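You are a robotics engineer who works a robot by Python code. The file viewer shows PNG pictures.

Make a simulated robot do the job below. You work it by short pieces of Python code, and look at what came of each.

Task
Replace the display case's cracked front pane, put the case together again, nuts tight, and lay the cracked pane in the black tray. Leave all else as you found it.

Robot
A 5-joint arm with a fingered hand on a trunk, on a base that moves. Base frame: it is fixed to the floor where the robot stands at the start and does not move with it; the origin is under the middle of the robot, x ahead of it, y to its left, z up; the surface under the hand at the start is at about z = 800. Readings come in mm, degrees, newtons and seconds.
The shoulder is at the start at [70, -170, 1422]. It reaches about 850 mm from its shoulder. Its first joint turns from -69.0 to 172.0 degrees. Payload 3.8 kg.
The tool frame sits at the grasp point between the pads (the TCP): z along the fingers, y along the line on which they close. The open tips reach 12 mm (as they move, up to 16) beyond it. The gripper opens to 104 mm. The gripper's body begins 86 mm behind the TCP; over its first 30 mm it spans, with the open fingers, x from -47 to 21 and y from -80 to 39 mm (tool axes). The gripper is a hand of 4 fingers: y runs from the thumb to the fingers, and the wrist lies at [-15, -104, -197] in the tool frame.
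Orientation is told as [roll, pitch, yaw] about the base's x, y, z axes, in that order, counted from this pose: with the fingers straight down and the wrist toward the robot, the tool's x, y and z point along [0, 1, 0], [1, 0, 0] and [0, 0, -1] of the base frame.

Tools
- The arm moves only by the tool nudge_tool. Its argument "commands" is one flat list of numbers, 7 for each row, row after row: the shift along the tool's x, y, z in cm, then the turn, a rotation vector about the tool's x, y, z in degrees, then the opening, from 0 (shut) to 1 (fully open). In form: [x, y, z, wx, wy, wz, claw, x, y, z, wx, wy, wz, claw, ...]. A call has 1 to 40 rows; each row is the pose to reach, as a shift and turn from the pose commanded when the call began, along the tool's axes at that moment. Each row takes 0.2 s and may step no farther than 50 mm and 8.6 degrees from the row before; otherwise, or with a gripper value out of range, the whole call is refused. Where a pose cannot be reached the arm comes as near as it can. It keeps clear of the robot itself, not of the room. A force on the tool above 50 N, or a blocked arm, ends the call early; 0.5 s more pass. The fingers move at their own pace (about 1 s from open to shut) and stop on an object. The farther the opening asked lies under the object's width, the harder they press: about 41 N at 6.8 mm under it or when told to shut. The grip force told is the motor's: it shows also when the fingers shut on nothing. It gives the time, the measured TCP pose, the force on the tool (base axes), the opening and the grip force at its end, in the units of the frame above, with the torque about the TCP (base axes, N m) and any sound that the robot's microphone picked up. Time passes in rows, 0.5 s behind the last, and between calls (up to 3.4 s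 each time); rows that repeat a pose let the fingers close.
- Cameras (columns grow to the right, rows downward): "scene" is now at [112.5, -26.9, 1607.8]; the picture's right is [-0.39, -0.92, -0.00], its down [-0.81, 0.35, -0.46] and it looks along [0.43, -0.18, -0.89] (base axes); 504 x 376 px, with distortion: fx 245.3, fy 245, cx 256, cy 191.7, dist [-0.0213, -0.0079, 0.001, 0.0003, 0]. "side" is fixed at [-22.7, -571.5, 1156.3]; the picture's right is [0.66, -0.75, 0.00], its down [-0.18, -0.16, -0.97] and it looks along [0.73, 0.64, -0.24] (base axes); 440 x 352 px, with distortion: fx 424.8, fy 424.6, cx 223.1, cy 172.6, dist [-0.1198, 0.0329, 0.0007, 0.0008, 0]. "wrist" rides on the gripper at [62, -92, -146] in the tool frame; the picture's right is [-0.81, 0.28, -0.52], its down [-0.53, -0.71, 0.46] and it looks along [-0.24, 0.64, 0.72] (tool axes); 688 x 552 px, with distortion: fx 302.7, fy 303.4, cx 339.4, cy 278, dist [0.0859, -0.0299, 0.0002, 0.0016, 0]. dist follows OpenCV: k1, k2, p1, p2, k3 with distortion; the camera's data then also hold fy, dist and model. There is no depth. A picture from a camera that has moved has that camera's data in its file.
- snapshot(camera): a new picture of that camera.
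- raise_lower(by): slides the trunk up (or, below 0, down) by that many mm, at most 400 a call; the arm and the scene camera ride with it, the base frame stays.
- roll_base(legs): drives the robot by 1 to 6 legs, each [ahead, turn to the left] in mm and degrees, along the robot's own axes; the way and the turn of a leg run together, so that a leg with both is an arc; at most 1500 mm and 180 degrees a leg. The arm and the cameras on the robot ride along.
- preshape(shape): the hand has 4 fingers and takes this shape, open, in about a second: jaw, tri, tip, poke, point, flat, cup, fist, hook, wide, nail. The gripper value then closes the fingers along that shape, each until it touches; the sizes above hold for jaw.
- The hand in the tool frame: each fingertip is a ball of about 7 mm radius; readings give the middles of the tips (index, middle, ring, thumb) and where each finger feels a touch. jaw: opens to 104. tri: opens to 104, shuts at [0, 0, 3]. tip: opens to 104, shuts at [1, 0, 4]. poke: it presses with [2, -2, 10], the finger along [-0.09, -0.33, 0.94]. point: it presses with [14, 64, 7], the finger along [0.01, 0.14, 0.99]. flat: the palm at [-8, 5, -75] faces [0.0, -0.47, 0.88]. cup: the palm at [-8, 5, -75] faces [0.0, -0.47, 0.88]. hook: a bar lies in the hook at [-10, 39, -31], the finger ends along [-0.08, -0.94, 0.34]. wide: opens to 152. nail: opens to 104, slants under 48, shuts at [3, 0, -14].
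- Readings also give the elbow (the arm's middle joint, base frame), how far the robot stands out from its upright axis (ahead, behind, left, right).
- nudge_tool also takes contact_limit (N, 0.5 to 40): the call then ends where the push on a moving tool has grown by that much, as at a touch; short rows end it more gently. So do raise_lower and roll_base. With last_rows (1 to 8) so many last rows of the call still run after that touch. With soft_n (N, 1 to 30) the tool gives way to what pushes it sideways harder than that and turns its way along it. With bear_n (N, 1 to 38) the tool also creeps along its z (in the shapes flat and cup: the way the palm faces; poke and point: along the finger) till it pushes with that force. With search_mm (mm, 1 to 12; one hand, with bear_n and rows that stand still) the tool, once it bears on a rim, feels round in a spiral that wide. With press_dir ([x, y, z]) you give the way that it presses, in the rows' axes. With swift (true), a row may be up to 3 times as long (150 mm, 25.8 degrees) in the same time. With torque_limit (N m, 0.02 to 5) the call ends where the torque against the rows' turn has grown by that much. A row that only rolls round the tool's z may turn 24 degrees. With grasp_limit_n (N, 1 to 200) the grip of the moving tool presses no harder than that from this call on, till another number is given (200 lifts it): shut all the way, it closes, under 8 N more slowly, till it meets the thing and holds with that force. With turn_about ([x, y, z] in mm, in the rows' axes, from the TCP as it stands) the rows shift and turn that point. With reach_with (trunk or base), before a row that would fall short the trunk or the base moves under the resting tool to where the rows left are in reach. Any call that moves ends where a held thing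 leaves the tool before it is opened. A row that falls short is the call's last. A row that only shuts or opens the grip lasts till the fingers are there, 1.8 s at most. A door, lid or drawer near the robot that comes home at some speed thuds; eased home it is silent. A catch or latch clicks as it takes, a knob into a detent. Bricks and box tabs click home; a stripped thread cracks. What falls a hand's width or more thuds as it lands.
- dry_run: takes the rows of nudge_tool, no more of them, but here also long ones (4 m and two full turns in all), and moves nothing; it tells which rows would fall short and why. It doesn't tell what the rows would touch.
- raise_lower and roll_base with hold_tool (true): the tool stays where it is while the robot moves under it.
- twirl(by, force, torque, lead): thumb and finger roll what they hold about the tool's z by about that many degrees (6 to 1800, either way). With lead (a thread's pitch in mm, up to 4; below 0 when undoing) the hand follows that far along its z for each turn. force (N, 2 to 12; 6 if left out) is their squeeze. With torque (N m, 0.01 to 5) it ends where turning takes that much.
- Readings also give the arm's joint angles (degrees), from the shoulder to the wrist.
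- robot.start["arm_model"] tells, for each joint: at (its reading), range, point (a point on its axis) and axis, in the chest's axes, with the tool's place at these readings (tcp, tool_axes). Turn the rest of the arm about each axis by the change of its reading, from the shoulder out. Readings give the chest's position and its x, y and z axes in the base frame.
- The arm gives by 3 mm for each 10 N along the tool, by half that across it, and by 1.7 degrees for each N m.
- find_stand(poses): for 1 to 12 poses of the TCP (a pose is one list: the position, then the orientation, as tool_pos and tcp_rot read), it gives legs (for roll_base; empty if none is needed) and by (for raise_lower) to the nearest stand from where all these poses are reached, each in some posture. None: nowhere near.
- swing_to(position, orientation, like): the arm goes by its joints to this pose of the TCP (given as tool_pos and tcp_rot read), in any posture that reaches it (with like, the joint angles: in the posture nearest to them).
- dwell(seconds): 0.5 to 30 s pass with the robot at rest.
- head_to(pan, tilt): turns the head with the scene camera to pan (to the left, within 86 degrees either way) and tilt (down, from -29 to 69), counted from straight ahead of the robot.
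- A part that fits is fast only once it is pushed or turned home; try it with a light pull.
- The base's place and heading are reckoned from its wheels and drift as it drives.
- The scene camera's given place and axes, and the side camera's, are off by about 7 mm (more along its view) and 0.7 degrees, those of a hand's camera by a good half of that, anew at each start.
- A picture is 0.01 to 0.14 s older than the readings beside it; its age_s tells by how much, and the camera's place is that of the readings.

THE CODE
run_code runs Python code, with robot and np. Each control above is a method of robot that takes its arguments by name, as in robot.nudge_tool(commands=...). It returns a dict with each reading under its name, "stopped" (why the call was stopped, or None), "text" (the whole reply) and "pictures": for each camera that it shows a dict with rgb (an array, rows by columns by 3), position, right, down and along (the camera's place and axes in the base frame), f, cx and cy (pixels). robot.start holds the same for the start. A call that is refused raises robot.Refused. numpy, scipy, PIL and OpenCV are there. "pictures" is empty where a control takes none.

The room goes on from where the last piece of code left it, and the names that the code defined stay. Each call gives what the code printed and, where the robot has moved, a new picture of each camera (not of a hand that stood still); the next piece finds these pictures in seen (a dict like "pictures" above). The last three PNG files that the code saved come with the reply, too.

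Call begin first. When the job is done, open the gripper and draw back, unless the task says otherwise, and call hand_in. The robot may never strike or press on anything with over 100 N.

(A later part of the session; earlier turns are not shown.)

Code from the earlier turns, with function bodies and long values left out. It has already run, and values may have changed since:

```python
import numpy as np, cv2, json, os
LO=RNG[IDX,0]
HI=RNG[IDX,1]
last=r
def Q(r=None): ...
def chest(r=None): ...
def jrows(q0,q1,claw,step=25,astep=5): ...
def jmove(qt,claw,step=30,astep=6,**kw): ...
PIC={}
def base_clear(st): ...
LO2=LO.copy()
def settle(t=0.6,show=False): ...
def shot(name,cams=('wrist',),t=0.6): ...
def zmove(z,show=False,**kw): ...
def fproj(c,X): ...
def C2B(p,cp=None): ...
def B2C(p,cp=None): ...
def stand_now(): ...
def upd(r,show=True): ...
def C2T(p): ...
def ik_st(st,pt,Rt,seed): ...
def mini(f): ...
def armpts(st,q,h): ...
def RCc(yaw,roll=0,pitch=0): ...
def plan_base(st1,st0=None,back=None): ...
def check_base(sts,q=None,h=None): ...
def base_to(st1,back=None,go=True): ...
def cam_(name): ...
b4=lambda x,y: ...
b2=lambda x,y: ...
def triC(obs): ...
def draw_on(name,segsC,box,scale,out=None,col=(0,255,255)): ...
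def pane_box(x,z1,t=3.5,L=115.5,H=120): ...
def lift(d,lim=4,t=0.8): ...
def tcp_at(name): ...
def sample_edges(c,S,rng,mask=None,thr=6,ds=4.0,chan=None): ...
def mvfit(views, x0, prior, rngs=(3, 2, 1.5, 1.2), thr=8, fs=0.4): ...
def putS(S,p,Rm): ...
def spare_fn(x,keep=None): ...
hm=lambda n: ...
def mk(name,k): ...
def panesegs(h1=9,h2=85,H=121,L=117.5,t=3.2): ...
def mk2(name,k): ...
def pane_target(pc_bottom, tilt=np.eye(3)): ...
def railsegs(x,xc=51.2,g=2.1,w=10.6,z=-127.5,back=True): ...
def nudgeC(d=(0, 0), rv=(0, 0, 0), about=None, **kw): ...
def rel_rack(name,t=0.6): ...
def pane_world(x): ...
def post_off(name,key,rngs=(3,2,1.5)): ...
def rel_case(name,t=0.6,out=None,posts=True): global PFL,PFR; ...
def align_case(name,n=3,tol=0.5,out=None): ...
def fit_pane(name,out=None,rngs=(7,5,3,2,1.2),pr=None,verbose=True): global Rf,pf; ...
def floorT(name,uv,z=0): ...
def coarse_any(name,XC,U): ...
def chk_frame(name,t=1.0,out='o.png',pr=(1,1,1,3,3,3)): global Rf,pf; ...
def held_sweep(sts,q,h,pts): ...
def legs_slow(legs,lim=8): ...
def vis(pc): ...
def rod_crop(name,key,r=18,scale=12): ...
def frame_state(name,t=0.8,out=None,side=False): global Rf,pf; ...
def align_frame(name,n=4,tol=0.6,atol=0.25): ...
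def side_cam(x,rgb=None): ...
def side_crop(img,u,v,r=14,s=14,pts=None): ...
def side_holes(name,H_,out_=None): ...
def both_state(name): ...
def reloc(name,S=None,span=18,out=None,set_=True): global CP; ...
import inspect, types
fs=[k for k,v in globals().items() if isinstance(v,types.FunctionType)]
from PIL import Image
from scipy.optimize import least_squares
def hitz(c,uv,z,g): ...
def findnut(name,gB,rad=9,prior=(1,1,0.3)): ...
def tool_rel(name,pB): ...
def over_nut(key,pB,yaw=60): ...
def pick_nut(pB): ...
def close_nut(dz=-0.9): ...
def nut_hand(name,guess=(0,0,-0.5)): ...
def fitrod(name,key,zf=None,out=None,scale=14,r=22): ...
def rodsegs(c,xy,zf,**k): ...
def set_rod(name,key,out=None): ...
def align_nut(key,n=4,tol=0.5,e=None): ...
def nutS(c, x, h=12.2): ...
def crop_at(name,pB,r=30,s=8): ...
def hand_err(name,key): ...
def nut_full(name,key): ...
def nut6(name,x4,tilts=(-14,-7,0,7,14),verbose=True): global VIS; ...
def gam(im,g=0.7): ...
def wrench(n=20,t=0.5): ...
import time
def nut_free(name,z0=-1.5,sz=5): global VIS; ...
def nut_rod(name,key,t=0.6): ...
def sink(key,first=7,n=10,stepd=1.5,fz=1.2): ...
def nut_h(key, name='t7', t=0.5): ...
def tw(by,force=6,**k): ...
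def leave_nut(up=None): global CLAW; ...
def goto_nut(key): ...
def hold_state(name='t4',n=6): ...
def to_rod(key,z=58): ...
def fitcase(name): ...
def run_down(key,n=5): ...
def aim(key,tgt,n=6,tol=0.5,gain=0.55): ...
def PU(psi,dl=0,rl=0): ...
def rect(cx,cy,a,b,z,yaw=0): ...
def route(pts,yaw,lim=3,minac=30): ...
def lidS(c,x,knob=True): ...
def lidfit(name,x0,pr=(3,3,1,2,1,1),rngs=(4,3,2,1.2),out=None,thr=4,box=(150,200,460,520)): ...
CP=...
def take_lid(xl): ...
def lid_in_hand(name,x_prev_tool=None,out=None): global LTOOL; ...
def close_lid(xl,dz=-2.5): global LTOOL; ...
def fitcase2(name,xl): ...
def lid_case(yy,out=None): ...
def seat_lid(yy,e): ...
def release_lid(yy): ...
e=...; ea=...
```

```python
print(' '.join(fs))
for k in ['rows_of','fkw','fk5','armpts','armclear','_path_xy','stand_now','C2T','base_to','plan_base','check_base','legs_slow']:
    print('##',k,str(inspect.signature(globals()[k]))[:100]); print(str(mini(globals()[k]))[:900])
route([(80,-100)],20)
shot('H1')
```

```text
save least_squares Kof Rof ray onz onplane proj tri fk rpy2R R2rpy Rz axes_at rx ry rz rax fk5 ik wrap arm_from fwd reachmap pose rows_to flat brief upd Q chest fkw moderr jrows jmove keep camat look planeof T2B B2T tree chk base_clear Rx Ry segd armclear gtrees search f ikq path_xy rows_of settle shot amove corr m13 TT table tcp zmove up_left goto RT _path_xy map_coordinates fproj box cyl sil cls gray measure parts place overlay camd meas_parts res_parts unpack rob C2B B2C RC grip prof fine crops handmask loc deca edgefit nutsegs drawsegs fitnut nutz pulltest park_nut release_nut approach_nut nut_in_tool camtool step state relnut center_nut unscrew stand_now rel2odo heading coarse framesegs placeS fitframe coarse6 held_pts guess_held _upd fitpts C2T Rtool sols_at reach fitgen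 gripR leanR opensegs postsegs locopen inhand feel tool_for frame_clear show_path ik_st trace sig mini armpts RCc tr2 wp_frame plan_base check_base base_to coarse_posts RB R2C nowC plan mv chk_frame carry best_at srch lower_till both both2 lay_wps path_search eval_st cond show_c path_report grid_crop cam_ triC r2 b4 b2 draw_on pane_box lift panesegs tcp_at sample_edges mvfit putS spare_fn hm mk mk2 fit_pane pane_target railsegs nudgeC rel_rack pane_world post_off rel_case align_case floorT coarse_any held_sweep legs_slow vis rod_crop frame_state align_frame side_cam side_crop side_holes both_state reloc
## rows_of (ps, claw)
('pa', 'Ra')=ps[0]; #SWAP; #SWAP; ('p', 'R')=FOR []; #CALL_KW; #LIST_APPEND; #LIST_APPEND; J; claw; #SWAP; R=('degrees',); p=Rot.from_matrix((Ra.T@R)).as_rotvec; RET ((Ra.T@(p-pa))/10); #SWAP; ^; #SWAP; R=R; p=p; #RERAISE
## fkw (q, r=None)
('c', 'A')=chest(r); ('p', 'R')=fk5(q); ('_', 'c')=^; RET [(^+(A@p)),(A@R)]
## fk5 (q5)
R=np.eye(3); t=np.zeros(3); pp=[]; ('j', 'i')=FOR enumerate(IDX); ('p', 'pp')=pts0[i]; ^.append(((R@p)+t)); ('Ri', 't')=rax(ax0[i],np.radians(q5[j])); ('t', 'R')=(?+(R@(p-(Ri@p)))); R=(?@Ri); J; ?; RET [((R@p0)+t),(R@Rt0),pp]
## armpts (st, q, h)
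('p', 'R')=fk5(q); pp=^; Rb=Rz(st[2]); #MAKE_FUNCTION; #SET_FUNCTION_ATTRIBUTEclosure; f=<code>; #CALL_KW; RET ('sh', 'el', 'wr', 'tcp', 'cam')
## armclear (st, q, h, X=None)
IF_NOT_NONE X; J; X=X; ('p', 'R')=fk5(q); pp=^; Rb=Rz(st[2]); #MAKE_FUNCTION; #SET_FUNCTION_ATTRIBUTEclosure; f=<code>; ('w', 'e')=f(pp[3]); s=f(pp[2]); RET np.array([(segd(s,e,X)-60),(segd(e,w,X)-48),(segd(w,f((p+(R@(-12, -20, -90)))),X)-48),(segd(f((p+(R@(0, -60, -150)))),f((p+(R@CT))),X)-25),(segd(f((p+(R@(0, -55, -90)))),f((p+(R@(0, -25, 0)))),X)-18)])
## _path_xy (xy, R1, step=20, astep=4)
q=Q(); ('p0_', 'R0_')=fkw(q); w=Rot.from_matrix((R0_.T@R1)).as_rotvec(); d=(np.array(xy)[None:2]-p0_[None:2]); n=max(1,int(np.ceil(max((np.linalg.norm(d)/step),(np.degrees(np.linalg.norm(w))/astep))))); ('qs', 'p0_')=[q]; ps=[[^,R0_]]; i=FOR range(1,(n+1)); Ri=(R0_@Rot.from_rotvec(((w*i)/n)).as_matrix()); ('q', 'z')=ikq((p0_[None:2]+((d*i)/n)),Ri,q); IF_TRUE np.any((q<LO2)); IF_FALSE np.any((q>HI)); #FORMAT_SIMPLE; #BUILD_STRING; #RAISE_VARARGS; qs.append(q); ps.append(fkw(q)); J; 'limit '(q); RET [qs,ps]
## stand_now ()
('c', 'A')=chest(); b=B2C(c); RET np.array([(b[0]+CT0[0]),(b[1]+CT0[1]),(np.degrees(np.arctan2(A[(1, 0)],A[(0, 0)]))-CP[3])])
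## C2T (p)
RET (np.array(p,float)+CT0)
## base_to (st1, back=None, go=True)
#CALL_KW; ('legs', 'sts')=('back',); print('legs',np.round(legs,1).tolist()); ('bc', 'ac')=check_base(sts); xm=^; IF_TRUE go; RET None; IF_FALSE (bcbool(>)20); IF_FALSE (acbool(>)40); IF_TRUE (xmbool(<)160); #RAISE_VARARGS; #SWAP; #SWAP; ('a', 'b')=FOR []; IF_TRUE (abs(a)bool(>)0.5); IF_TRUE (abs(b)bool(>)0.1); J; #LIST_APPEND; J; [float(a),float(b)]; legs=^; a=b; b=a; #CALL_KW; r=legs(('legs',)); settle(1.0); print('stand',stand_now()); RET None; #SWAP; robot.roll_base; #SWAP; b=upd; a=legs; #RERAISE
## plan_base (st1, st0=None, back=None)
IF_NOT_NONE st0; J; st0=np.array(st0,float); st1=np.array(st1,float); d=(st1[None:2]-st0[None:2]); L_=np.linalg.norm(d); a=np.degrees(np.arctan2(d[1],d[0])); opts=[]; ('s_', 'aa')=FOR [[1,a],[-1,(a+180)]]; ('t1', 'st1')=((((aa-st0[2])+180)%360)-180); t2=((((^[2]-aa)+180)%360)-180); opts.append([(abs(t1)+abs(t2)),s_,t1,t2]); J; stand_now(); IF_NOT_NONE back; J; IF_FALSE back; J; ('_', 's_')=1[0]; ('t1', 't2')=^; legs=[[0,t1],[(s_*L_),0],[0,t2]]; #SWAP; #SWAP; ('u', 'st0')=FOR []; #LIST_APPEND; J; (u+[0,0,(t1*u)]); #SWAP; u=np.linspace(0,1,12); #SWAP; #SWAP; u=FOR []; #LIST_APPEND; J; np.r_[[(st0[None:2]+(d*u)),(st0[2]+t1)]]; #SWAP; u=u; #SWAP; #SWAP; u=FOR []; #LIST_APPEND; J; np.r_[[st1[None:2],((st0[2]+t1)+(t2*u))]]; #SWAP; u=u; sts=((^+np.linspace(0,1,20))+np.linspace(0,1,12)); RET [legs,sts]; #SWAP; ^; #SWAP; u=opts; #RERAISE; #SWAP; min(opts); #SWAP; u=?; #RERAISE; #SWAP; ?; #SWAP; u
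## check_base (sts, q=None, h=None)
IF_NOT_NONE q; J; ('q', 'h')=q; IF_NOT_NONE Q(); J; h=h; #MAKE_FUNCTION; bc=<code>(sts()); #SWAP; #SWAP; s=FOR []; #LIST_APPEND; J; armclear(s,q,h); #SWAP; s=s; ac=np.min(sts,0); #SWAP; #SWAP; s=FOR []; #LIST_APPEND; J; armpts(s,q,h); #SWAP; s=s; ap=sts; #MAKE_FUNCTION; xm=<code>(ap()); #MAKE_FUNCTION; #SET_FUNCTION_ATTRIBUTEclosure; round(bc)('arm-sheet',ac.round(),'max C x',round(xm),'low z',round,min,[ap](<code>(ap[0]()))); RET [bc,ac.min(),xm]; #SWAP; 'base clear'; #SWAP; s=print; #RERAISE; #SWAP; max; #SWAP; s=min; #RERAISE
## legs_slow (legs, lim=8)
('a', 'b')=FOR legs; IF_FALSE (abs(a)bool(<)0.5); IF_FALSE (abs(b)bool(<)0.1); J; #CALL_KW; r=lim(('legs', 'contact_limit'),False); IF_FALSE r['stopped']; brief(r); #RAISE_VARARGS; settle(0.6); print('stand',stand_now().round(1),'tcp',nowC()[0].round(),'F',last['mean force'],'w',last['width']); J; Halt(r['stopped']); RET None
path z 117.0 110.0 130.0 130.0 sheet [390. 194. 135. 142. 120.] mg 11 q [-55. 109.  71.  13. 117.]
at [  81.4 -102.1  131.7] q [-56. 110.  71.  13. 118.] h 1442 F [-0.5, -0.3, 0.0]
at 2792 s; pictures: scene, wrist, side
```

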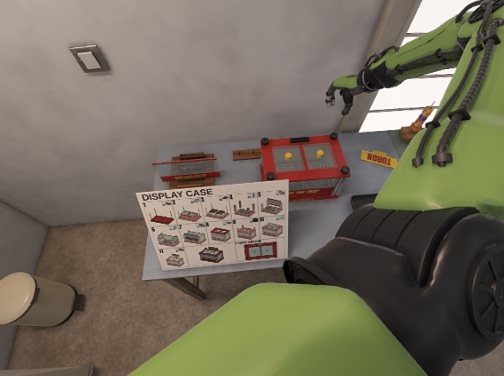

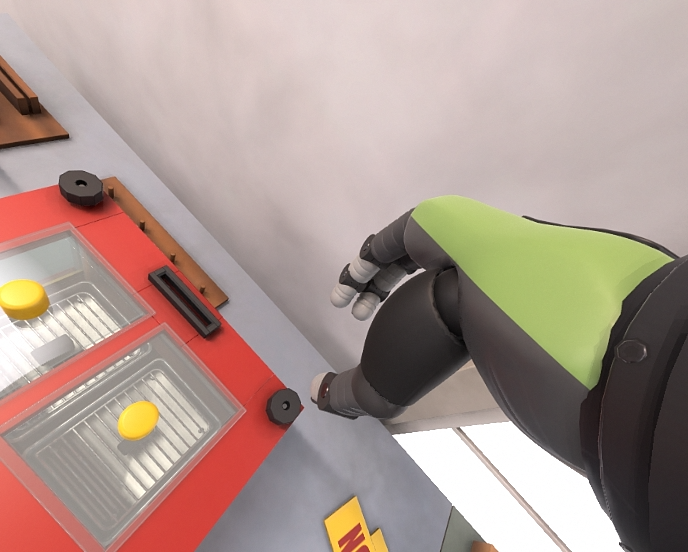

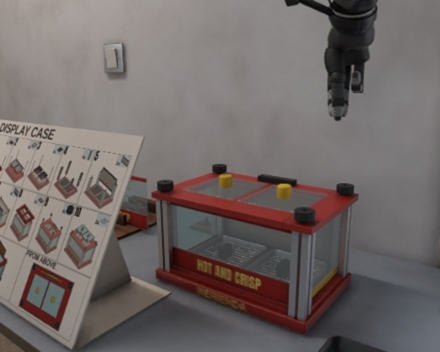

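```python
zmove(CP[2]+50,contact_limit=3); settle(.5); shot('H2')
CPn=CP.copy(); xc=reloc('H2',span=2,set_=False); CP=xc.copy()
def holderS(x):
    cx,cy,a,b,sa,sb,zt=x
    return np.array(rect(cx,cy,a,b,zt)+rect(cx,cy,sa,sb,zt))
c=cam_('H2'); u=fproj(c,C2B([73.5,0,9])[None])[0].astype(int); print(u)
HX=np.array([73.5,0,7,35,2.8,30,9.])
box=(u[0]-60,u[1]-60,u[0]+60,u[1]+60)
im=draw_on('H2',holderS(HX),box,10); im0=draw_on('H2',[],box,10)
Image.fromarray(gam(np.hstack([im0,im]),0.55)).save('a.png')
CP=CPn
```

```text
H2 case [ 495.67 -162.31  960.59    7.35] med 0.3 176 shift [ 0.  -0.3 -1.5  0.1]
[202 251]
at 2799 s; pictures: scene, wrist, side
```

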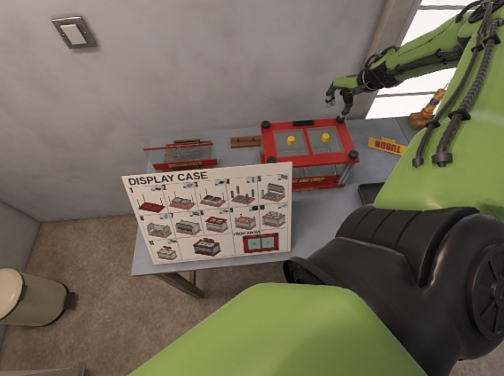

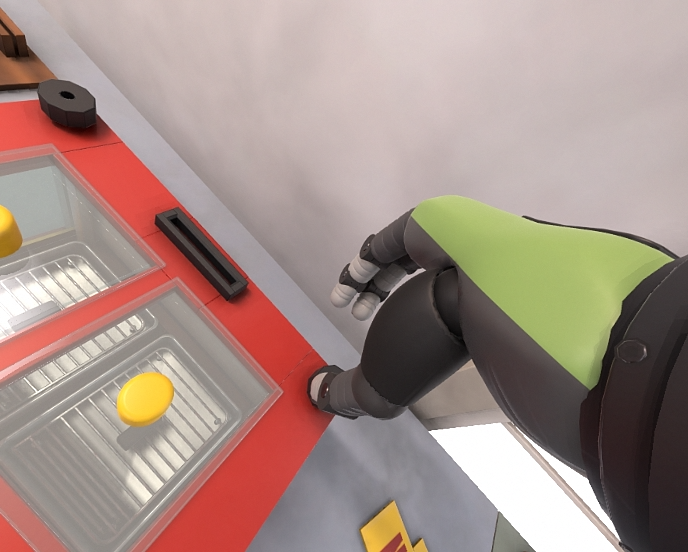

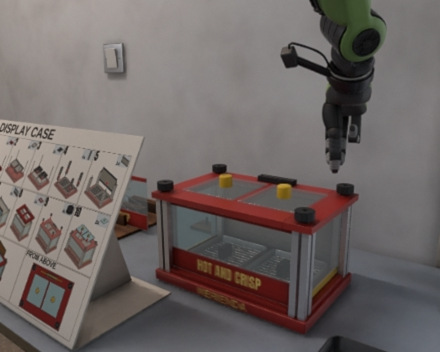

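```python
Image.fromarray(gam(im0,0.55)).save('a.png'); Image.fromarray(gam(im,0.55)).save('b.png')
```

```text
at 2799 s; pictures: a.png, b.png
```

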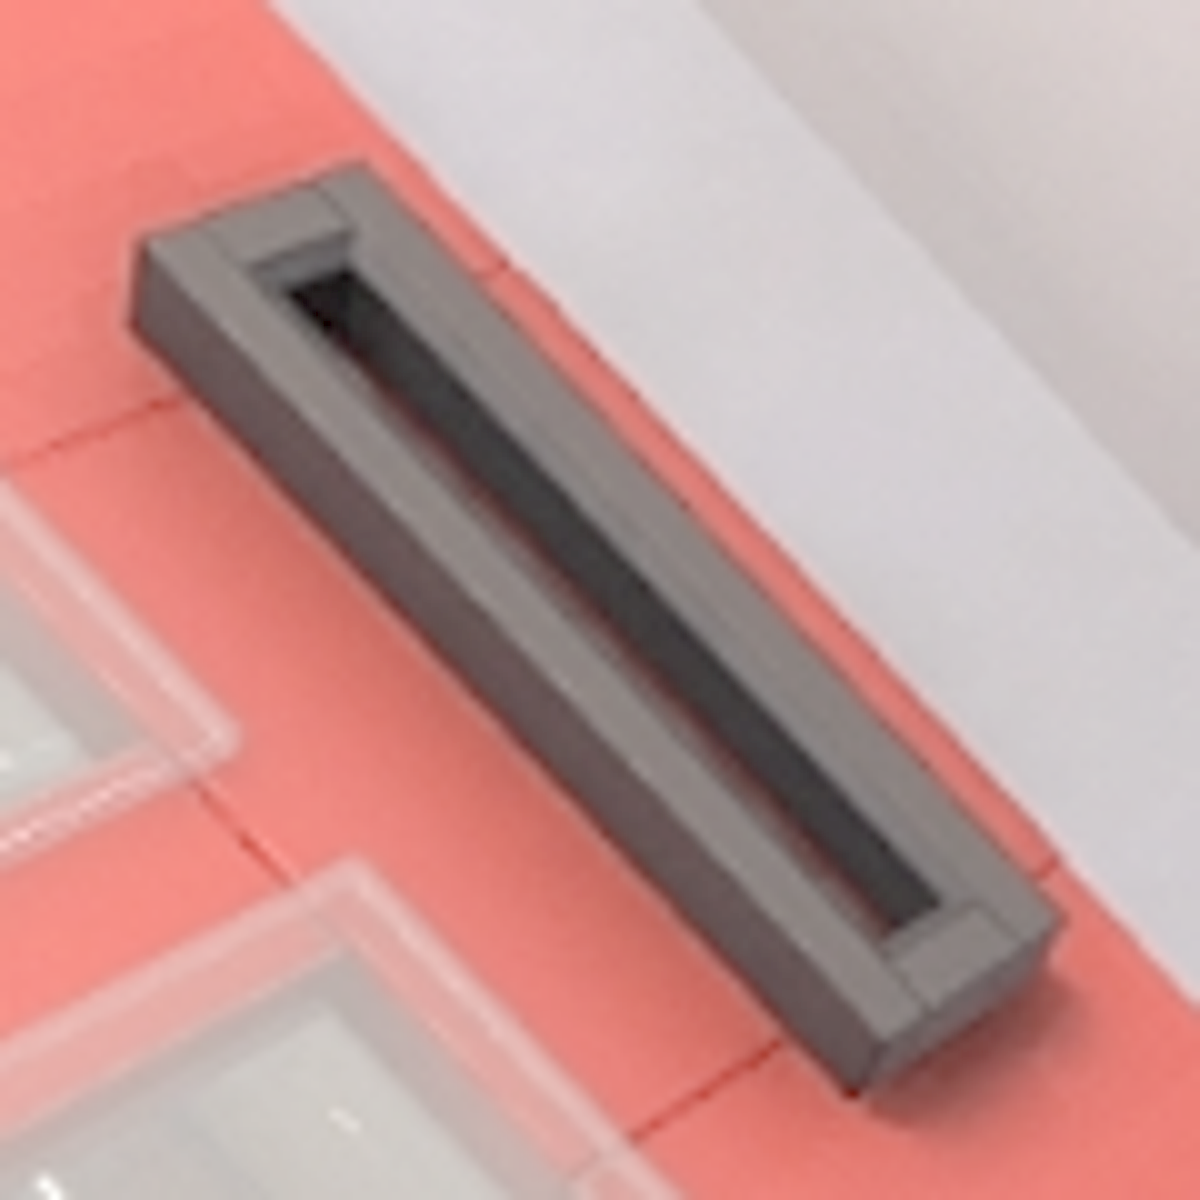

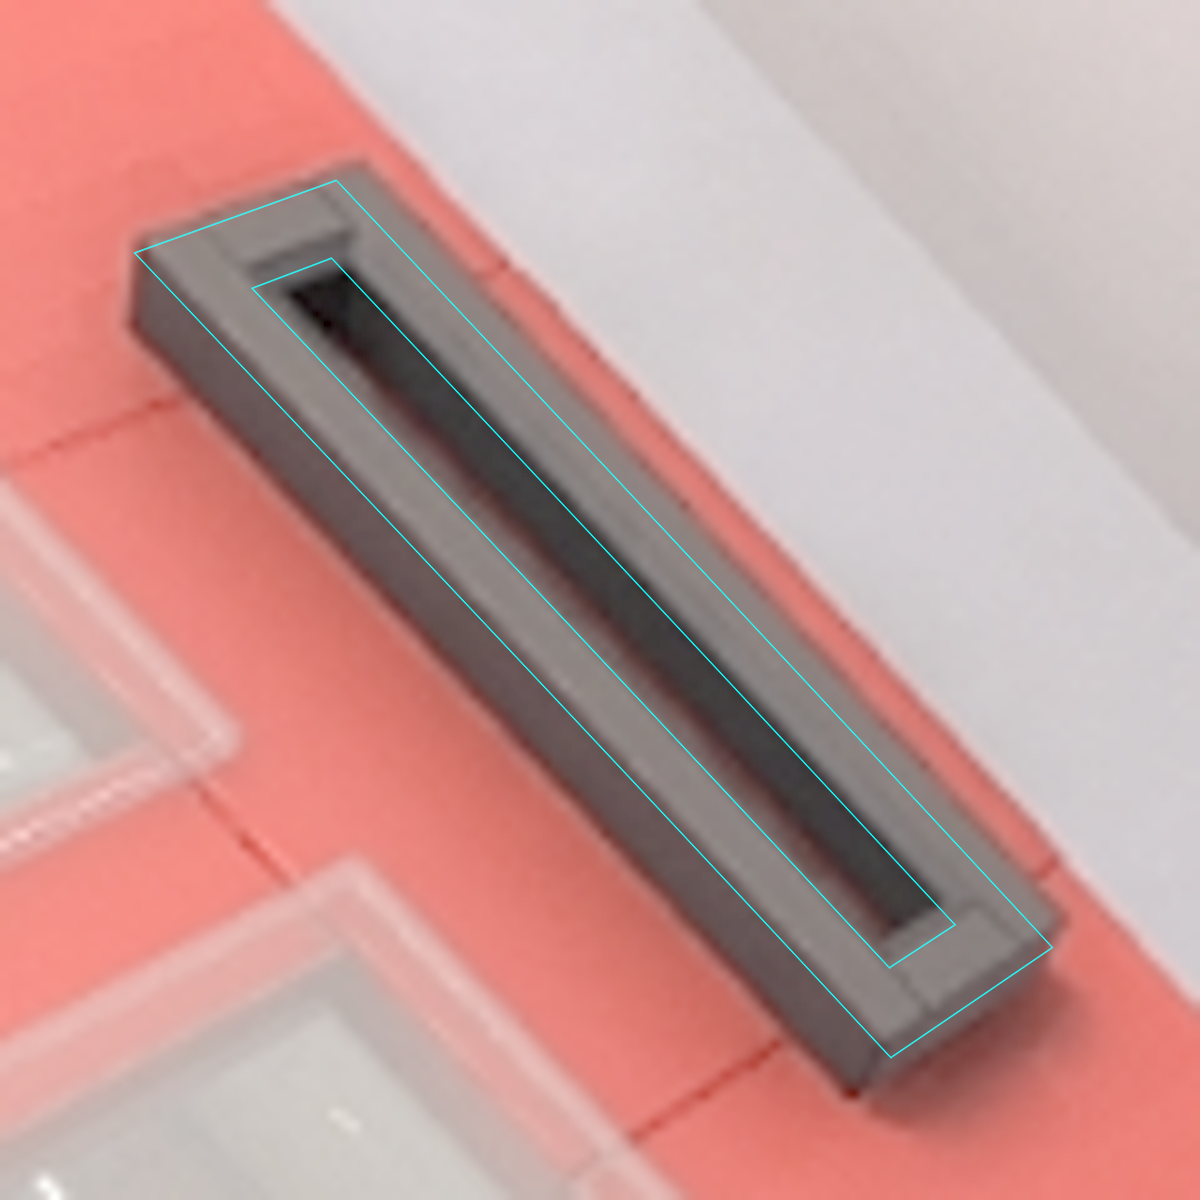

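```python
CPn=CP.copy(); CP=xc.copy(); c=cam_('H2')
px=lambda p:(np.array(p,float)/10-0.5)+box[:2]
obs=[((-1,1,'o'),(143,238)),((1,1,'o'),(362,160)),((1,-1,'o'),(1066,918)),((-1,-1,'o'),(880,1045)),
     ((-1,1,'m'),(245,265)),((1,1,'m'),(357,225)),((1,-1,'m'),(985,900)),((-1,-1,'m'),(882,965)),((-1,1,'b'),(128,325)),((-1,-1,'b'),(855,1098)),
     ((1,1,'t'),(352,268)),((1,-1,'t'),(942,905)),((-1,1,'t'),(283,292))]
def f(x):
    cx,cy,a,b,sa,sb,zt,ta,tb,tz=x; r=[]
    for (sx,sy,k),uv in obs:
        P={'o':[cx+sx*a,cy+sy*b,zt],'m':[cx+sx*sa,cy+sy*sb,zt],'b':[cx+sx*a,cy+sy*b,0],'t':[cx+sx*ta,cy+sy*tb,tz]}[k]
        r+=list(fproj(c,C2B(P)[None])[0]-px(uv))
    return np.r_[r,cy/1.0]
s=least_squares(f,[73.5,0,7,35,3.5,30,10,2.3,29,8]); print(s.x.round(2),np.abs(s.fun).max()); HOLD=s.x
CP=CPn
lift(1470-chest()[0][2])
```

```text
[74.86  0.67  7.84 34.72  4.15 30.48  9.4   2.39 28.73  8.07] 0.8388019930330586
  z [  80.1 -101.7  159.1] F [-0.07, 0.32, -0.27] M [0.0, 0.04, 0.02]
at 2807 s; pictures: scene, wrist, side
```

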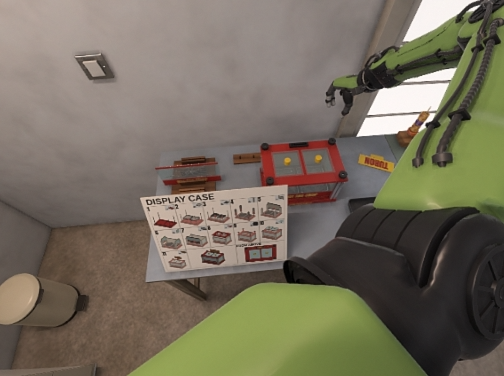

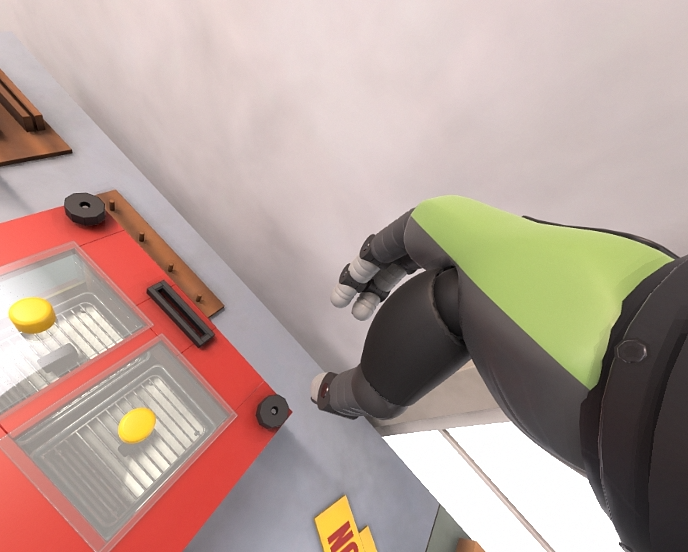

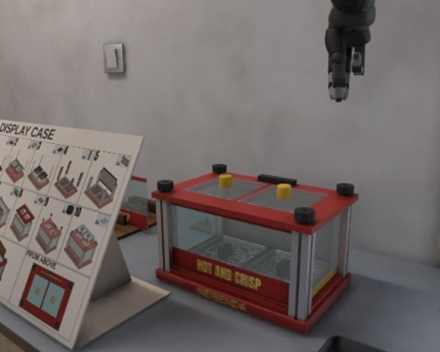

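```python
def multi(poses,seeds,ths,xs,ys,hmax=1465,top=6,hmin=800):
    out=[]
    for th in ths:
        for x in xs:
            for y in ys:
                st=np.array([x,y,th],float); bc=base_clear(st)
                if bc<40: continue
                res=[]
                for (pc,Rc),sd in zip(poses,seeds):
                    q,h=ik_st(st,C2T(pc),Rc,sd)
                    if q is None or h>hmax or h<hmin: break
                    q=(q+180)%360-180; mg=np.minimum(q-LO,HI-q).min()
                    if mg<8: break
                    res.append((mg,h,q))
                else: out.append((min(r[0] for r in res),st,bc,res))
    out.sort(key=lambda o:-o[0])
    for o in out[:top]: print(o[1],'mg',round(o[0]),'bc',round(o[2]),[(round(r[1]),r[2].round().tolist()) for r in o[3]])
    return out
t0=time.time()
poses=[(np.array([76,-366,-152.]),RCc(-26)),(np.array([-40,-440,-152.]),RCc(0)),(np.array([-55,-490,-159.]),PU(35))]
seeds=[[-10,40,65,-55,100],[-8,37,63,-56,95],[-2,51,65,-44,-104]]
o=multi(poses,seeds,(60,75,90,105),range(-340,-100,40),range(-1200,-700,50)); print(time.time()-t0)
```

```text
13.060850143432617
at 2807 s; pictures: none, as the robot has not moved
```

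```python
t0=time.time()
o1=multi(poses[:2],[[20,32,62,-60,50],[20,32,62,-60,40]],(15,30,45,60,75),range(-300,-100,40),range(-1000,-300,50)); print(time.time()-t0)
o2=multi(poses[2:],seeds[2:],(45,60,75,90),range(-460,-100,40),range(-1150,-500,50),top=14); print(time.time()-t0)
```

```text
[-180. -650.   60.] mg 44 bc 48 [(1371, [16.0, 38.0, 46.0, -57.0, 77.0]), (1461, [-14.0, 36.0, 62.0, -33.0, 74.0])]
[-180. -700.   60.] mg 44 bc 75 [(1309, [19.0, 38.0, 59.0, -71.0, 75.0]), (1434, [-11.0, 36.0, 70.0, -43.0, 72.0])]
[-140. -800.   75.] mg 44 bc 60 [(1375, [15.0, 39.0, 46.0, -64.0, 89.0]), (1410, [-22.0, 40.0, 82.0, -56.0, 92.0])]
[-180. -850.   75.] mg 42 bc 100 [(1284, [27.0, 42.0, 45.0, -73.0, 81.0]), (1424, [-7.0, 37.0, 66.0, -51.0, 82.0])]
[-140. -850.   75.] mg 38 bc 60 [(1309, [19.0, 40.0, 55.0, -77.0, 86.0]), (1391, [-15.0, 38.0, 83.0, -62.0, 87.0])]
[-220. -850.   75.] mg 37 bc 140 [(1230, [36.0, 45.0, 39.0, -73.0, 74.0]), (1448, [4.0, 36.0, 45.0, -39.0, 76.0])]
15.513083696365356
[ -260. -1150.    90.] mg 62 bc 170 [(1231, [-4.0, 49.0, 70.0, -40.0, -109.0])]
[ -300. -1100.    90.] mg 57 bc 130 [(1258, [-9.0, 51.0, 62.0, -29.0, -105.0])]
[ -220. -1150.    90.] mg 56 bc 150 [(1201, [-10.0, 52.0, 85.0, -51.0, -104.0])]
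[ -260. -1000.    75.] mg 51 bc 128 [(1216, [-15.0, 50.0, 90.0, -42.0, -111.0])]
[ -300. -1000.    75.] mg 50 bc 102 [(1277, [-4.0, 43.0, 67.0, -26.0, -122.0])]
[ -260. -1050.    75.] mg 49 bc 128 [(1225, [-3.0, 42.0, 82.0, -42.0, -123.0])]
[ -180. -1150.    90.] mg 48 bc 110 [(1173, [-13.0, 53.0, 96.0, -61.0, -102.0])]
[-300. -700.   60.] mg 47 bc 96 [(1341, [-19.0, 45.0, 54.0, 7.0, -123.0])]
[ -340. -1050.    90.] mg 47 bc 90 [(1280, [-10.0, 52.0, 49.0, -15.0, -104.0])]
[ -260. -1100.    90.] mg 47 bc 170 [(1219, [-19.0, 58.0, 81.0, -41.0, -95.0])]
[ -300. -1150.    90.] mg 46 bc 130 [(1268, [6.0, 45.0, 48.0, -26.0, -118.0])]
[ -220. -1050.    75.] mg 46 bc 140 [(1182, [-8.0, 45.0, 98.0, -54.0, -119.0])]
[-300. -750.   60.] mg 45 bc 96 [(1303, [-21.0, 48.0, 69.0, -6.0, -120.0])]
[ -220. -1100.    75.] mg 44 bc 140 [(1163, [3.0, 39.0, 94.0, -58.0, -128.0])]
29.219550371170044
at 2807 s; pictures: none, as the robot has not moved
```

```python
print(str(mini(jrows))[:700]); print(str(mini(jmove))[:900]); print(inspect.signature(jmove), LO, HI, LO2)
ST1=np.array([-185,-700,60.])
stA=np.array([-300,-118,29.3])
base_to(stA,back=True,go=False)
legs,sts=plan_base(ST1,stA,back=True); print(legs); print(check_base(sts))
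legs,sts=plan_base(ST1,stand_now(),back=True); print(legs); print(check_base(sts))
q0=Q(); q1=np.array([19,38,59,-71,75.])
for t in np.linspace(0,1,9):
    a=armpts(ST1,q0+(q1-q0)*t,1470); print(round(t,2),{k:v.round().tolist() for k,v in a.items()})
```

```text
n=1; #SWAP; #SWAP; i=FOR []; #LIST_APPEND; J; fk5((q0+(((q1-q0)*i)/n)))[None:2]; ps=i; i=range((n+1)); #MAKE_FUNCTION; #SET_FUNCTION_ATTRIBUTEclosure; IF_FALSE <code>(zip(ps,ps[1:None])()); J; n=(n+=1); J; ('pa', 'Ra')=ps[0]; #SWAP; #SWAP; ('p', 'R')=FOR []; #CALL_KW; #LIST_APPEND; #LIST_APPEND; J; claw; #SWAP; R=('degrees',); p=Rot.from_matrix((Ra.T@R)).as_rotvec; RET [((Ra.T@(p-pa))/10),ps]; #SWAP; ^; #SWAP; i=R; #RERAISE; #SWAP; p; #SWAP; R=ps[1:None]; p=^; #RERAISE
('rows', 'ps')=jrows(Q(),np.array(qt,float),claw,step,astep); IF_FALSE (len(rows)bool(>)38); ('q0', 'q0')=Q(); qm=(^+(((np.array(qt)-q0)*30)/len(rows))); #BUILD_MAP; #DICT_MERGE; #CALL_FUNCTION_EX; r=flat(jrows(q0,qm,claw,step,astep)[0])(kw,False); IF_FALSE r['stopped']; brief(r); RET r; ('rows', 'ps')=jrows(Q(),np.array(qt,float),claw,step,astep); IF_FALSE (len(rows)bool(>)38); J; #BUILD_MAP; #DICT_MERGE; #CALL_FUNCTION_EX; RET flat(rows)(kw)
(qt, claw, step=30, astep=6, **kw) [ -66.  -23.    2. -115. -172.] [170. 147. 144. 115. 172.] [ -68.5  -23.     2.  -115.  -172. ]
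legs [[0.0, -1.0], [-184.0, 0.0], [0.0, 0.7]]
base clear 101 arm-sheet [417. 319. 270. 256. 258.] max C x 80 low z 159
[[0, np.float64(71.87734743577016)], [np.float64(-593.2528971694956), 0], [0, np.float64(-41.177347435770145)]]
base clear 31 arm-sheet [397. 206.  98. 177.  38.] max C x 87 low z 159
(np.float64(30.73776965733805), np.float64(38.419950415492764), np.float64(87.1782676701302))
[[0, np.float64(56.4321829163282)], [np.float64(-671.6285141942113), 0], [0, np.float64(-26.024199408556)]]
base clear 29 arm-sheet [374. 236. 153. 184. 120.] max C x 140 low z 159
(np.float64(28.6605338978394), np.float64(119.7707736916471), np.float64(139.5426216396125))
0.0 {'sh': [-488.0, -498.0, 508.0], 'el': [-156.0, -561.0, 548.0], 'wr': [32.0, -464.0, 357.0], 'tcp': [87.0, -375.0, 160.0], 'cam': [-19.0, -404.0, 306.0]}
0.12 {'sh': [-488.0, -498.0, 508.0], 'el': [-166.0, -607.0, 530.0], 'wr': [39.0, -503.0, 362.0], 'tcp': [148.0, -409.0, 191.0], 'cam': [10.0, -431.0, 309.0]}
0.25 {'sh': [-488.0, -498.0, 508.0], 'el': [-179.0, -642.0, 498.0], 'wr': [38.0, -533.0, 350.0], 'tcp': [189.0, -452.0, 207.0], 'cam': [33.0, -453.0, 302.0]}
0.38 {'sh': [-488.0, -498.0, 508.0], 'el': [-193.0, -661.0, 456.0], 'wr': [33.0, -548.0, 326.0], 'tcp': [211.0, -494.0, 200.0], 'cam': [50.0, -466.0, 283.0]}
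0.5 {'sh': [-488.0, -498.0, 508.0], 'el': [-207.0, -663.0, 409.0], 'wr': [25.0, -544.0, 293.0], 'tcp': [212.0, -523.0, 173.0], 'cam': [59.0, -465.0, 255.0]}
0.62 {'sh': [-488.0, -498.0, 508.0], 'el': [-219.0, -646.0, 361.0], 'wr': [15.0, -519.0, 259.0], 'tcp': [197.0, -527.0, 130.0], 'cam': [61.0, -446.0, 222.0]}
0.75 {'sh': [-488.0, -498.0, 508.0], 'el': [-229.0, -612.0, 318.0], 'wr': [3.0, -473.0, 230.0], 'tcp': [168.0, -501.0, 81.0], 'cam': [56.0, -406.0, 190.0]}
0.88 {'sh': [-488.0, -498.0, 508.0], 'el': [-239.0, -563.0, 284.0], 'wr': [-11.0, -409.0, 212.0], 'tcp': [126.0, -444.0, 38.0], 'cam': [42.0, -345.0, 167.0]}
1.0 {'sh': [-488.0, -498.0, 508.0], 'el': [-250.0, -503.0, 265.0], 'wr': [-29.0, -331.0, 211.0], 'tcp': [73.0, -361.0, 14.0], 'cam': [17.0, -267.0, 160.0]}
at 2807 s; pictures: none, as the robot has not moved
```

```python
def chk_route(sts_list,q=None,h=None,backs=None):
    s0=stand_now()
    for s1,b in zip(sts_list,backs):
        legs,sts=plan_base(np.array(s1,float),s0,back=b); print(np.round(legs,1).tolist()); check_base(sts,q,h); s0=np.array(s1,float)
stA=[-226,-77,29.3]; stB=[-270,-847,60]
chk_route([stA,stB],backs=[True,True])
def sweep(st,q0,q1,h,n=9):
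    A=[armpts(np.array(st,float),np.array(q0)+(np.array(q1)-np.array(q0))*t,h) for t in np.linspace(0,1,n)]
    for k in ('el','wr','tcp','cam'): 
        P=np.array([a[k] for a in A]); print(k,'min',P.min(0).round(),'max',P.max(0).round())
    print('tcp',[a['tcp'].round().tolist() for a in A])
sweep(stB,q0,q1,1470)
```

```text
[[0.0, -1.4], [-99.4, 0.0], [0.0, 1.1]]
base clear 101 arm-sheet [417. 319. 265. 256. 252.] max C x 80 low z 159
[[0.0, 57.4], [-771.3, 0.0], [0.0, -26.7]]
base clear 112 arm-sheet [385. 209. 108. 177.  52.] max C x 52 low z 159
el min [-335. -810.  265.] max [-241. -650.  548.]
wr min [-114. -695.  211.] max [ -46. -478.  362.]
tcp min [ -12. -674.   14.] max [ 127. -508.  207.]
cam min [-104. -613.  160.] max [ -24. -414.  309.]
tcp [[2.0, -522.0, 160.0], [63.0, -556.0, 191.0], [104.0, -599.0, 207.0], [126.0, -641.0, 200.0], [127.0, -670.0, 173.0], [112.0, -674.0, 130.0], [83.0, -648.0, 81.0], [41.0, -591.0, 38.0], [-12.0, -508.0, 14.0]]
at 2807 s; pictures: none, as the robot has not moved
```

```python
base_to(np.array(stA,float),back=True)
base_to(np.array(stB,float),back=True)
upd(robot.head_to(pan=-40,tilt=55),False)
shot('S0',('wrist','scene'))
```

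```text
legs [[0.0, -1.4], [-99.4, 0.0], [0.0, 1.1]]
base clear 101 arm-sheet [417. 319. 265. 256. 252.] max C x 80 low z 159
t 2809.6 pos [508.4, -313.1, 1121.0] rot [-0.1, 0.2, 26.9] F [-0.7, 0.7, -0.8] w 42.4 g 0.1 q [-55.7, 109.7, 70.8, 13.0, 117.5] h 1469.3 base [-223.2, -97.1, 36.2]  
stand [-221.28  -74.3    29.17]
legs [[0.0, 57.2], [-774.2, 0.0], [0.0, -26.4]]
base clear 112 arm-sheet [384. 209. 109. 176.  55.] max C x 57 low z 159
t 2818.8 pos [536.0, -704.5, 1120.3] rot [-0.1, 0.3, 56.3] F [-0.1, -0.3, 0.5] w 42.4 g 0.2 q [-55.7, 109.7, 70.8, 13.0, 117.5] h 1468.8 base [-205.8, -887.3, 65.9]  
stand [-302.61 -851.65   58.71]
at 2821 s; pictures: scene, wrist, side
```

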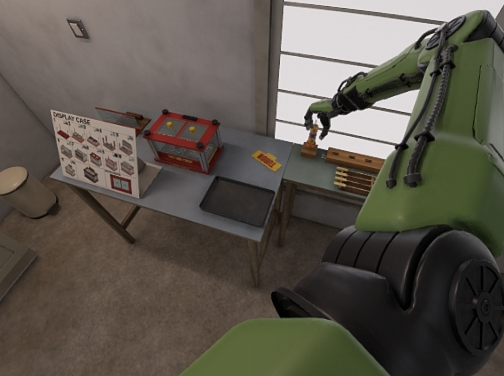

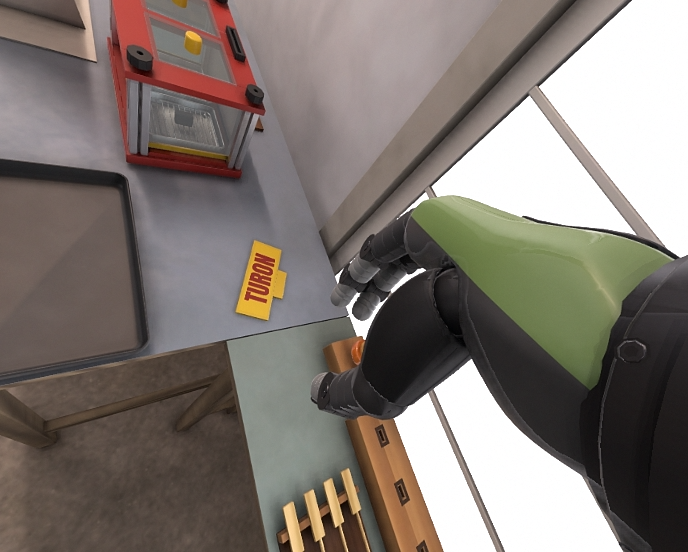

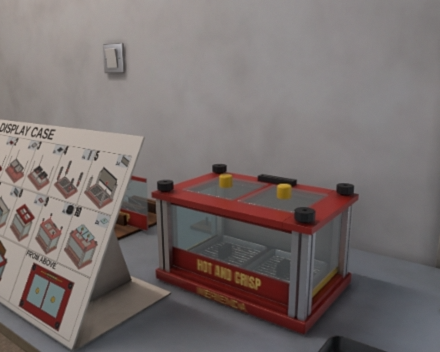

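```python
x=reloc('S0',span=24,out='a.png')
c=cam_('S0')
def onC(name,uv,z): 
    c=cam_(name); g=C2B([0,-400,z]); return B2C(hitz(c,np.array(uv,float),g[2],g))
for nm,uv,z in [('edge-green',(227,341),-161),('edge R',(10,385),-161),('edge R2',(345,317),-161),('green front',(262,540),-161),('tray corner',(147,335),-139),('tray back',(130,185),-139),
    ('T top',(236,313),-158),('N top',(253,241),-158),('N bot',(282,249),-158),('T bot',(269,320),-158)]:
    print(nm,onC('S0',uv,z).round(1))
Image.fromarray(PIC['S0']['wrist']['rgb']).crop((100,220,380,420)).resize((1400,1000),Image.BICUBIC).save('b.png')
print(stand_now())
```

```text
S0 case [ 492.34 -150.33  964.45    7.34] med 0.21 257 shift [-3.3 11.7  2.4  0.1]
edge-green [   2.2 -459.4 -161. ]
edge R [-214.6 -459.6 -161. ]
edge R2 [ 229.6 -457.9 -161. ]
green front [  -2.9 -704.4 -161. ]
tray corner [ -96.1 -437.1 -139. ]
tray back [ -90.8 -197.4 -139. ]
T top [  23.3 -418.5 -158. ]
N top [  83.9 -283.3 -158. ]
N bot [ 137.5 -301.4 -158. ]
T bot [  73.4 -439.1 -158. ]
[-301.96 -862.34   58.6 ]
at 2821 s; pictures: a.png, b.png
```

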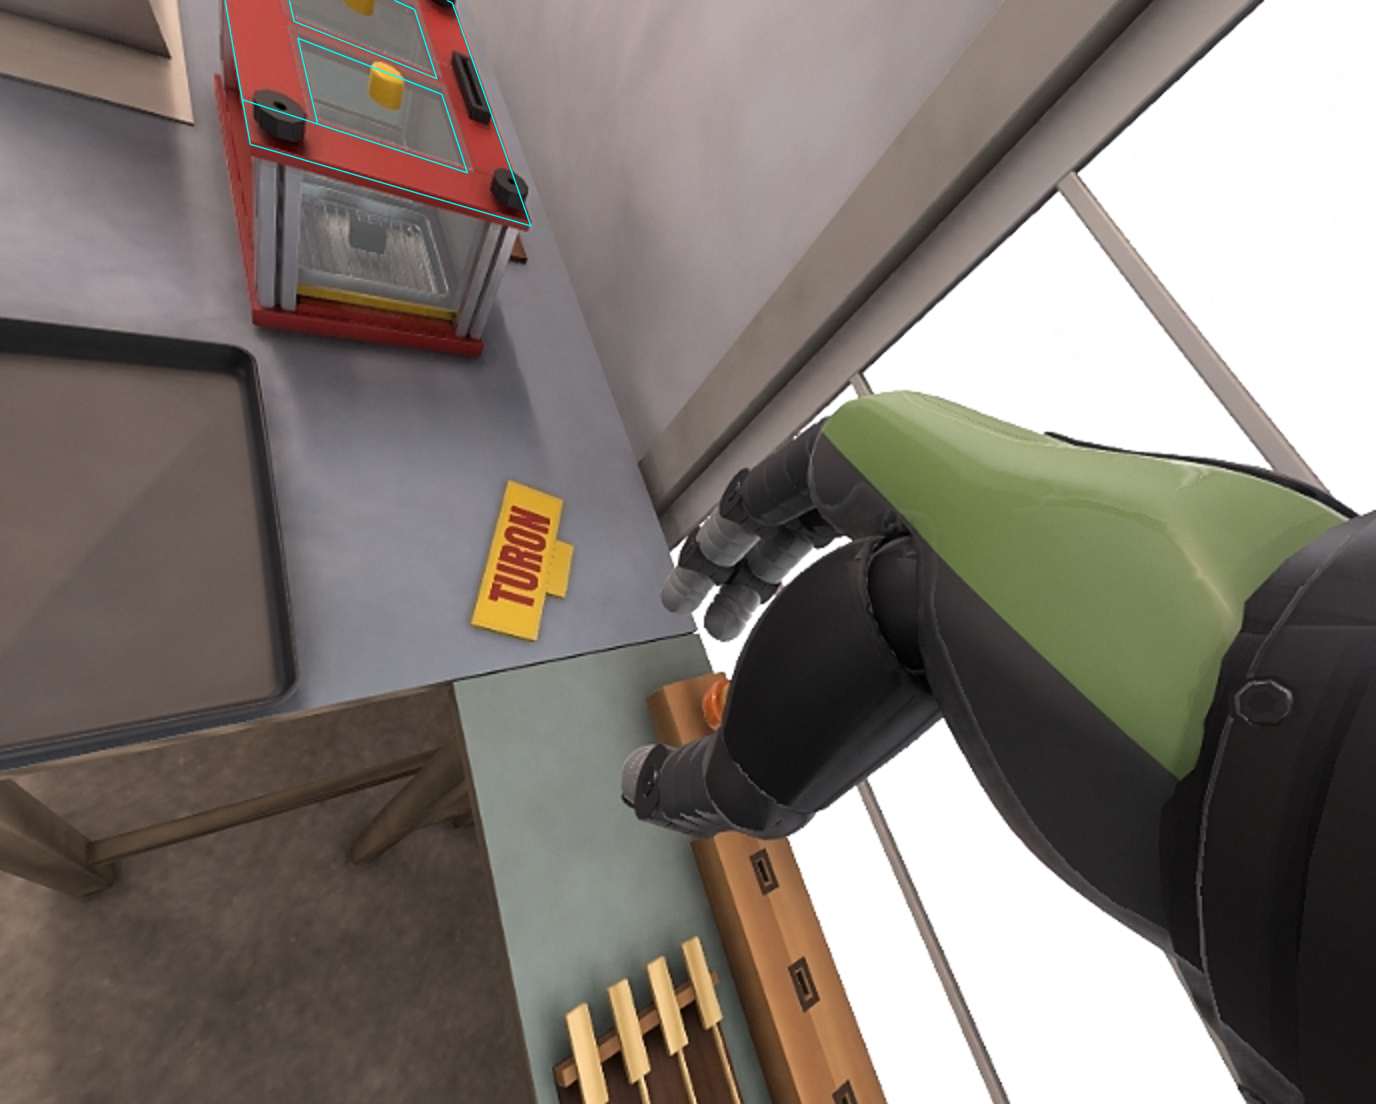

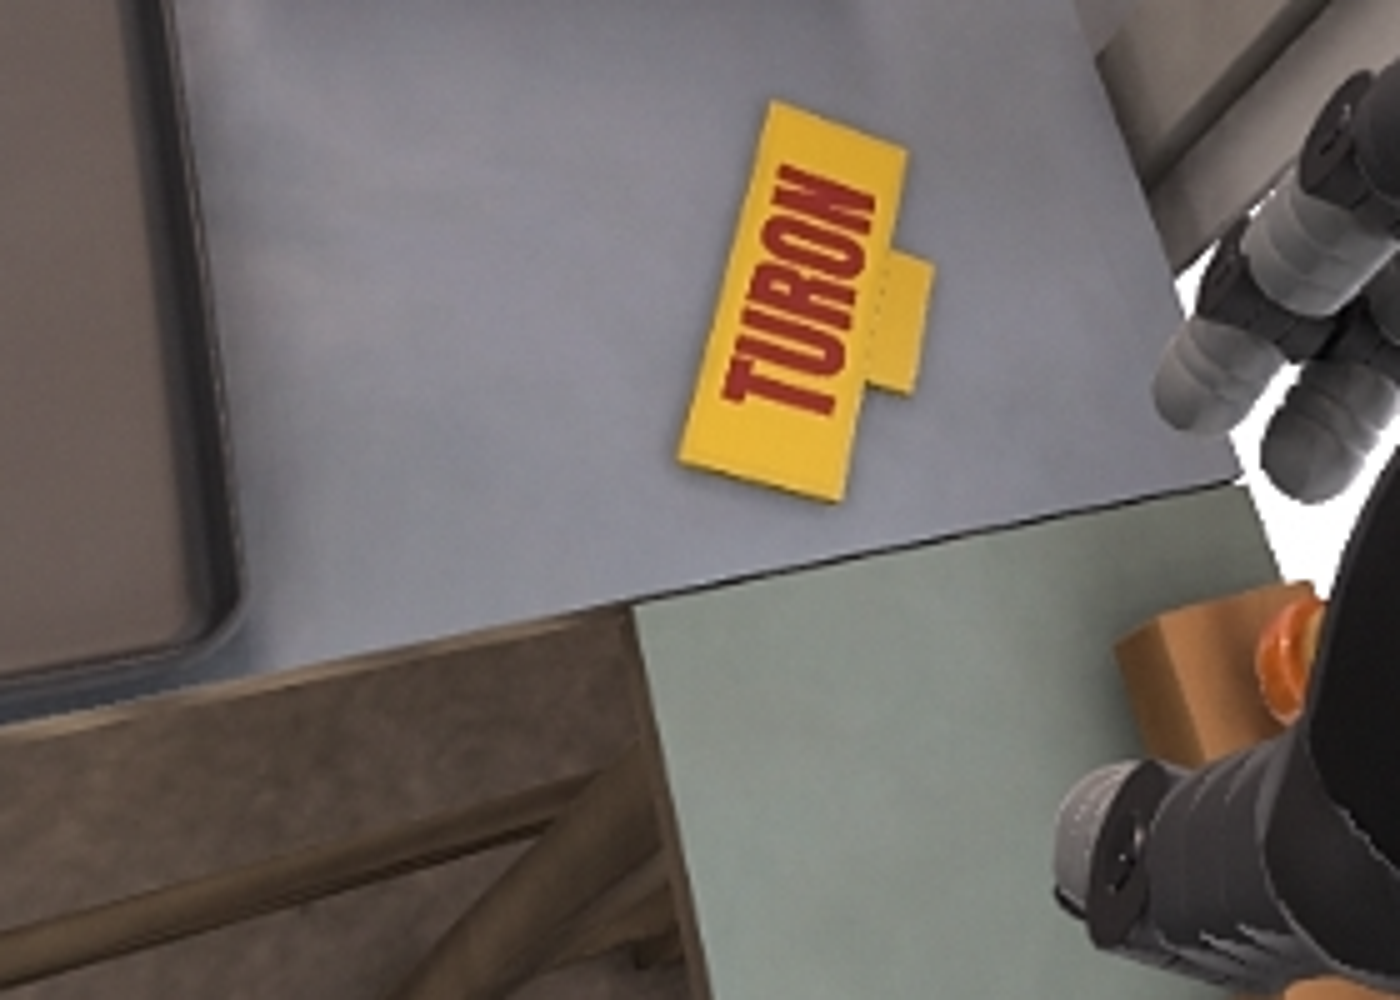

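```python
t0=time.time()
def place_pose(az,d=46,s=0,cor=(0,-460)):
    dn=np.array([np.cos(np.radians(az)),np.sin(np.radians(az))]); nn=np.array([-dn[1],dn[0]])
    top=np.array(cor)-d*dn+s*nn
    return top,dn,nn
top,dn,nn=place_pose(42,46,-3)
print('top mid',top,'N top',top+74.5*nn,'T top',top-74.5*nn,'grip ctr',top+36.5*dn)
poses=[(np.array([88,-365,-152.]),RCc(-23)),(np.r_[top+36.5*dn,-152.],RCc(42))]
o1=multi(poses,[[20,32,62,-60,70],[20,32,62,-60,30]],(45,60,75),range(-260,-100,40),range(-1050,-550,50),hmax=1440); print(time.time()-t0)
pp=[(np.r_[top+12*dn,-159.],PU(42)),(np.r_[top-40*dn,-159.],PU(42))]
o2=multi(pp,[[-19,45,54,7,-123]]*2,(45,60,75),range(-420,-180,40),range(-1050,-550,50),top=8); print(time.time()-t0)
```

```text
top mid [ -32.18 -493.01] N top [ -82.03 -437.65] T top [  17.67 -548.37] grip ctr [  -5.05 -468.59]
6.042520046234131
[-260. -700.   60.] mg 40 bc 131 [(1308, [-26.0, 51.0, 62.0, 9.0, -120.0]), (1371, [-22.0, 42.0, 48.0, 21.0, -129.0])]
[-260. -750.   60.] mg 38 bc 131 [(1270, [-28.0, 55.0, 75.0, -3.0, -115.0]), (1358, [-22.0, 42.0, 58.0, 10.0, -129.0])]
[-300. -650.   60.] mg 37 bc 96 [(1273, [-29.0, 58.0, 55.0, 18.0, -113.0]), (1326, [-26.0, 50.0, 44.0, 27.0, -121.0])]
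[-260. -650.   60.] mg 36 bc 88 [(1325, [-26.0, 49.0, 51.0, 20.0, -121.0]), (1370, [-22.0, 43.0, 38.0, 30.0, -128.0])]
[-300. -700.   60.] mg 36 bc 96 [(1253, [-30.0, 60.0, 66.0, 8.0, -110.0]), (1320, [-26.0, 50.0, 54.0, 17.0, -121.0])]
[-220. -700.   60.] mg 35 bc 111 [(1365, [-22.0, 42.0, 54.0, 14.0, -129.0]), (1416, [-17.0, 35.0, 37.0, 27.0, -137.0])]
[-340. -850.   75.] mg 35 bc 63 [(1249, [-26.0, 60.0, 57.0, 3.0, -102.0]), (1344, [-14.0, 46.0, 37.0, 16.0, -119.0])]
[-340. -600.   60.] mg 35 bc 61 [(1225, [-31.0, 64.0, 45.0, 29.0, -106.0]), (1271, [-29.0, 57.0, 37.0, 36.0, -113.0])]
10.862332344055176
at 2821 s; pictures: none, as the robot has not moved
```

```python
def yaw_range(st,pc,seed0,yaws=range(-45,61,15)):
    out=[]; 
    for yw in yaws:
        best=None
        for sd in seed0:
            q,h=ik_st(np.array(st,float),C2T(pc),RCc(yw),sd)
            if q is None: continue
            q=(q+180)%360-180; mg=np.minimum(q-LO,HI-q).min()
            if mg>5 and q[3]<0 and (best is None or h<best[0]): best=(h,mg)
        out.append('%d:%s'%(yw,'--' if best is None else '%d/%d'%best))
    return ' '.join(out)
sd=[[20,32,62,-60,70],[-10,30,80,-60,60],[40,18,55,-65,22]]
for st in [(-185,-700,60),(-220,-750,60),(-180,-800,60),(-180,-900,60),(-180,-600,45),(-180,-700,45),(-180,-800,45),(-180,-600,30),(-140,-950,60)]:
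    print(st,'bc',round(base_clear(np.array(st,float))))
    print('   pick ',yaw_range(st,np.array([88,-365,-152.]),sd))
    print('   place',yaw_range(st,np.array([-5,-468,-152.]),sd))
```

```text
(-185, -700, 60) bc 80
   pick  -45:1161/14 -30:1278/39 -15:1353/40 0:-- 15:-- 30:-- 45:-- 60:--
   place -45:1401/43 -30:1413/54 -15:1437/55 0:1496/26 15:-- 30:-- 45:-- 60:--
(-220, -750, 60) bc 127
   pick  -45:-- -30:-- -15:1254/44 0:-- 15:-- 30:-- 45:-- 60:--
   place -45:1338/34 -30:1369/47 -15:1411/50 0:1472/6 15:-- 30:-- 45:-- 60:--
(-180, -800, 60) bc 101
   pick  -45:-- -30:-- -15:1113/21 0:1311/43 15:-- 30:-- 45:-- 60:--
   place -45:1257/13 -30:1299/27 -15:1346/45 0:1410/55 15:-- 30:-- 45:-- 60:--
(-180, -900, 60) bc 106
   pick  -45:-- -30:-- -15:-- 0:-- 15:1272/28 30:-- 45:-- 60:--
   place -45:-- -30:-- -15:1143/10 0:1284/40 15:1416/47 30:-- 45:-- 60:--
(-180, -600, 45) bc 82
   pick  -45:-- -30:1172/24 -15:1320/53 0:-- 15:-- 30:-- 45:-- 60:--
   place -45:1337/35 -30:1375/51 -15:1434/55 0:-- 15:-- 30:-- 45:-- 60:--
(-180, -700, 45) bc 82
   pick  -45:-- -30:-- -15:-- 0:1287/48 15:-- 30:-- 45:-- 60:--
   place -45:-- -30:1220/19 -15:1311/43 0:1426/49 15:-- 30:-- 45:-- 60:--
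(-180, -800, 45) bc 82
   pick  -45:-- -30:-- -15:-- 0:-- 15:1280/37 30:-- 45:-- 60:--
   place -45:-- -30:-- -15:-- 0:1245/36 15:1466/25 30:-- 45:-- 60:--
(-180, -600, 30) bc 77
   pick  -45:-- -30:-- -15:-- 0:1283/40 15:-- 30:-- 45:-- 60:--
   place -45:-- -30:1125/10 -15:1306/47 0:-- 15:-- 30:-- 45:-- 60:--
(-140, -950, 60) bc 66
   pick  -45:-- -30:-- -15:-- 0:-- 15:-- 30:-- 45:-- 60:--
   place -45:-- -30:-- -15:-- 0:-- 15:1294/45 30:-- 45:-- 60:--
at 2821 s; pictures: none, as the robot has not moved
```

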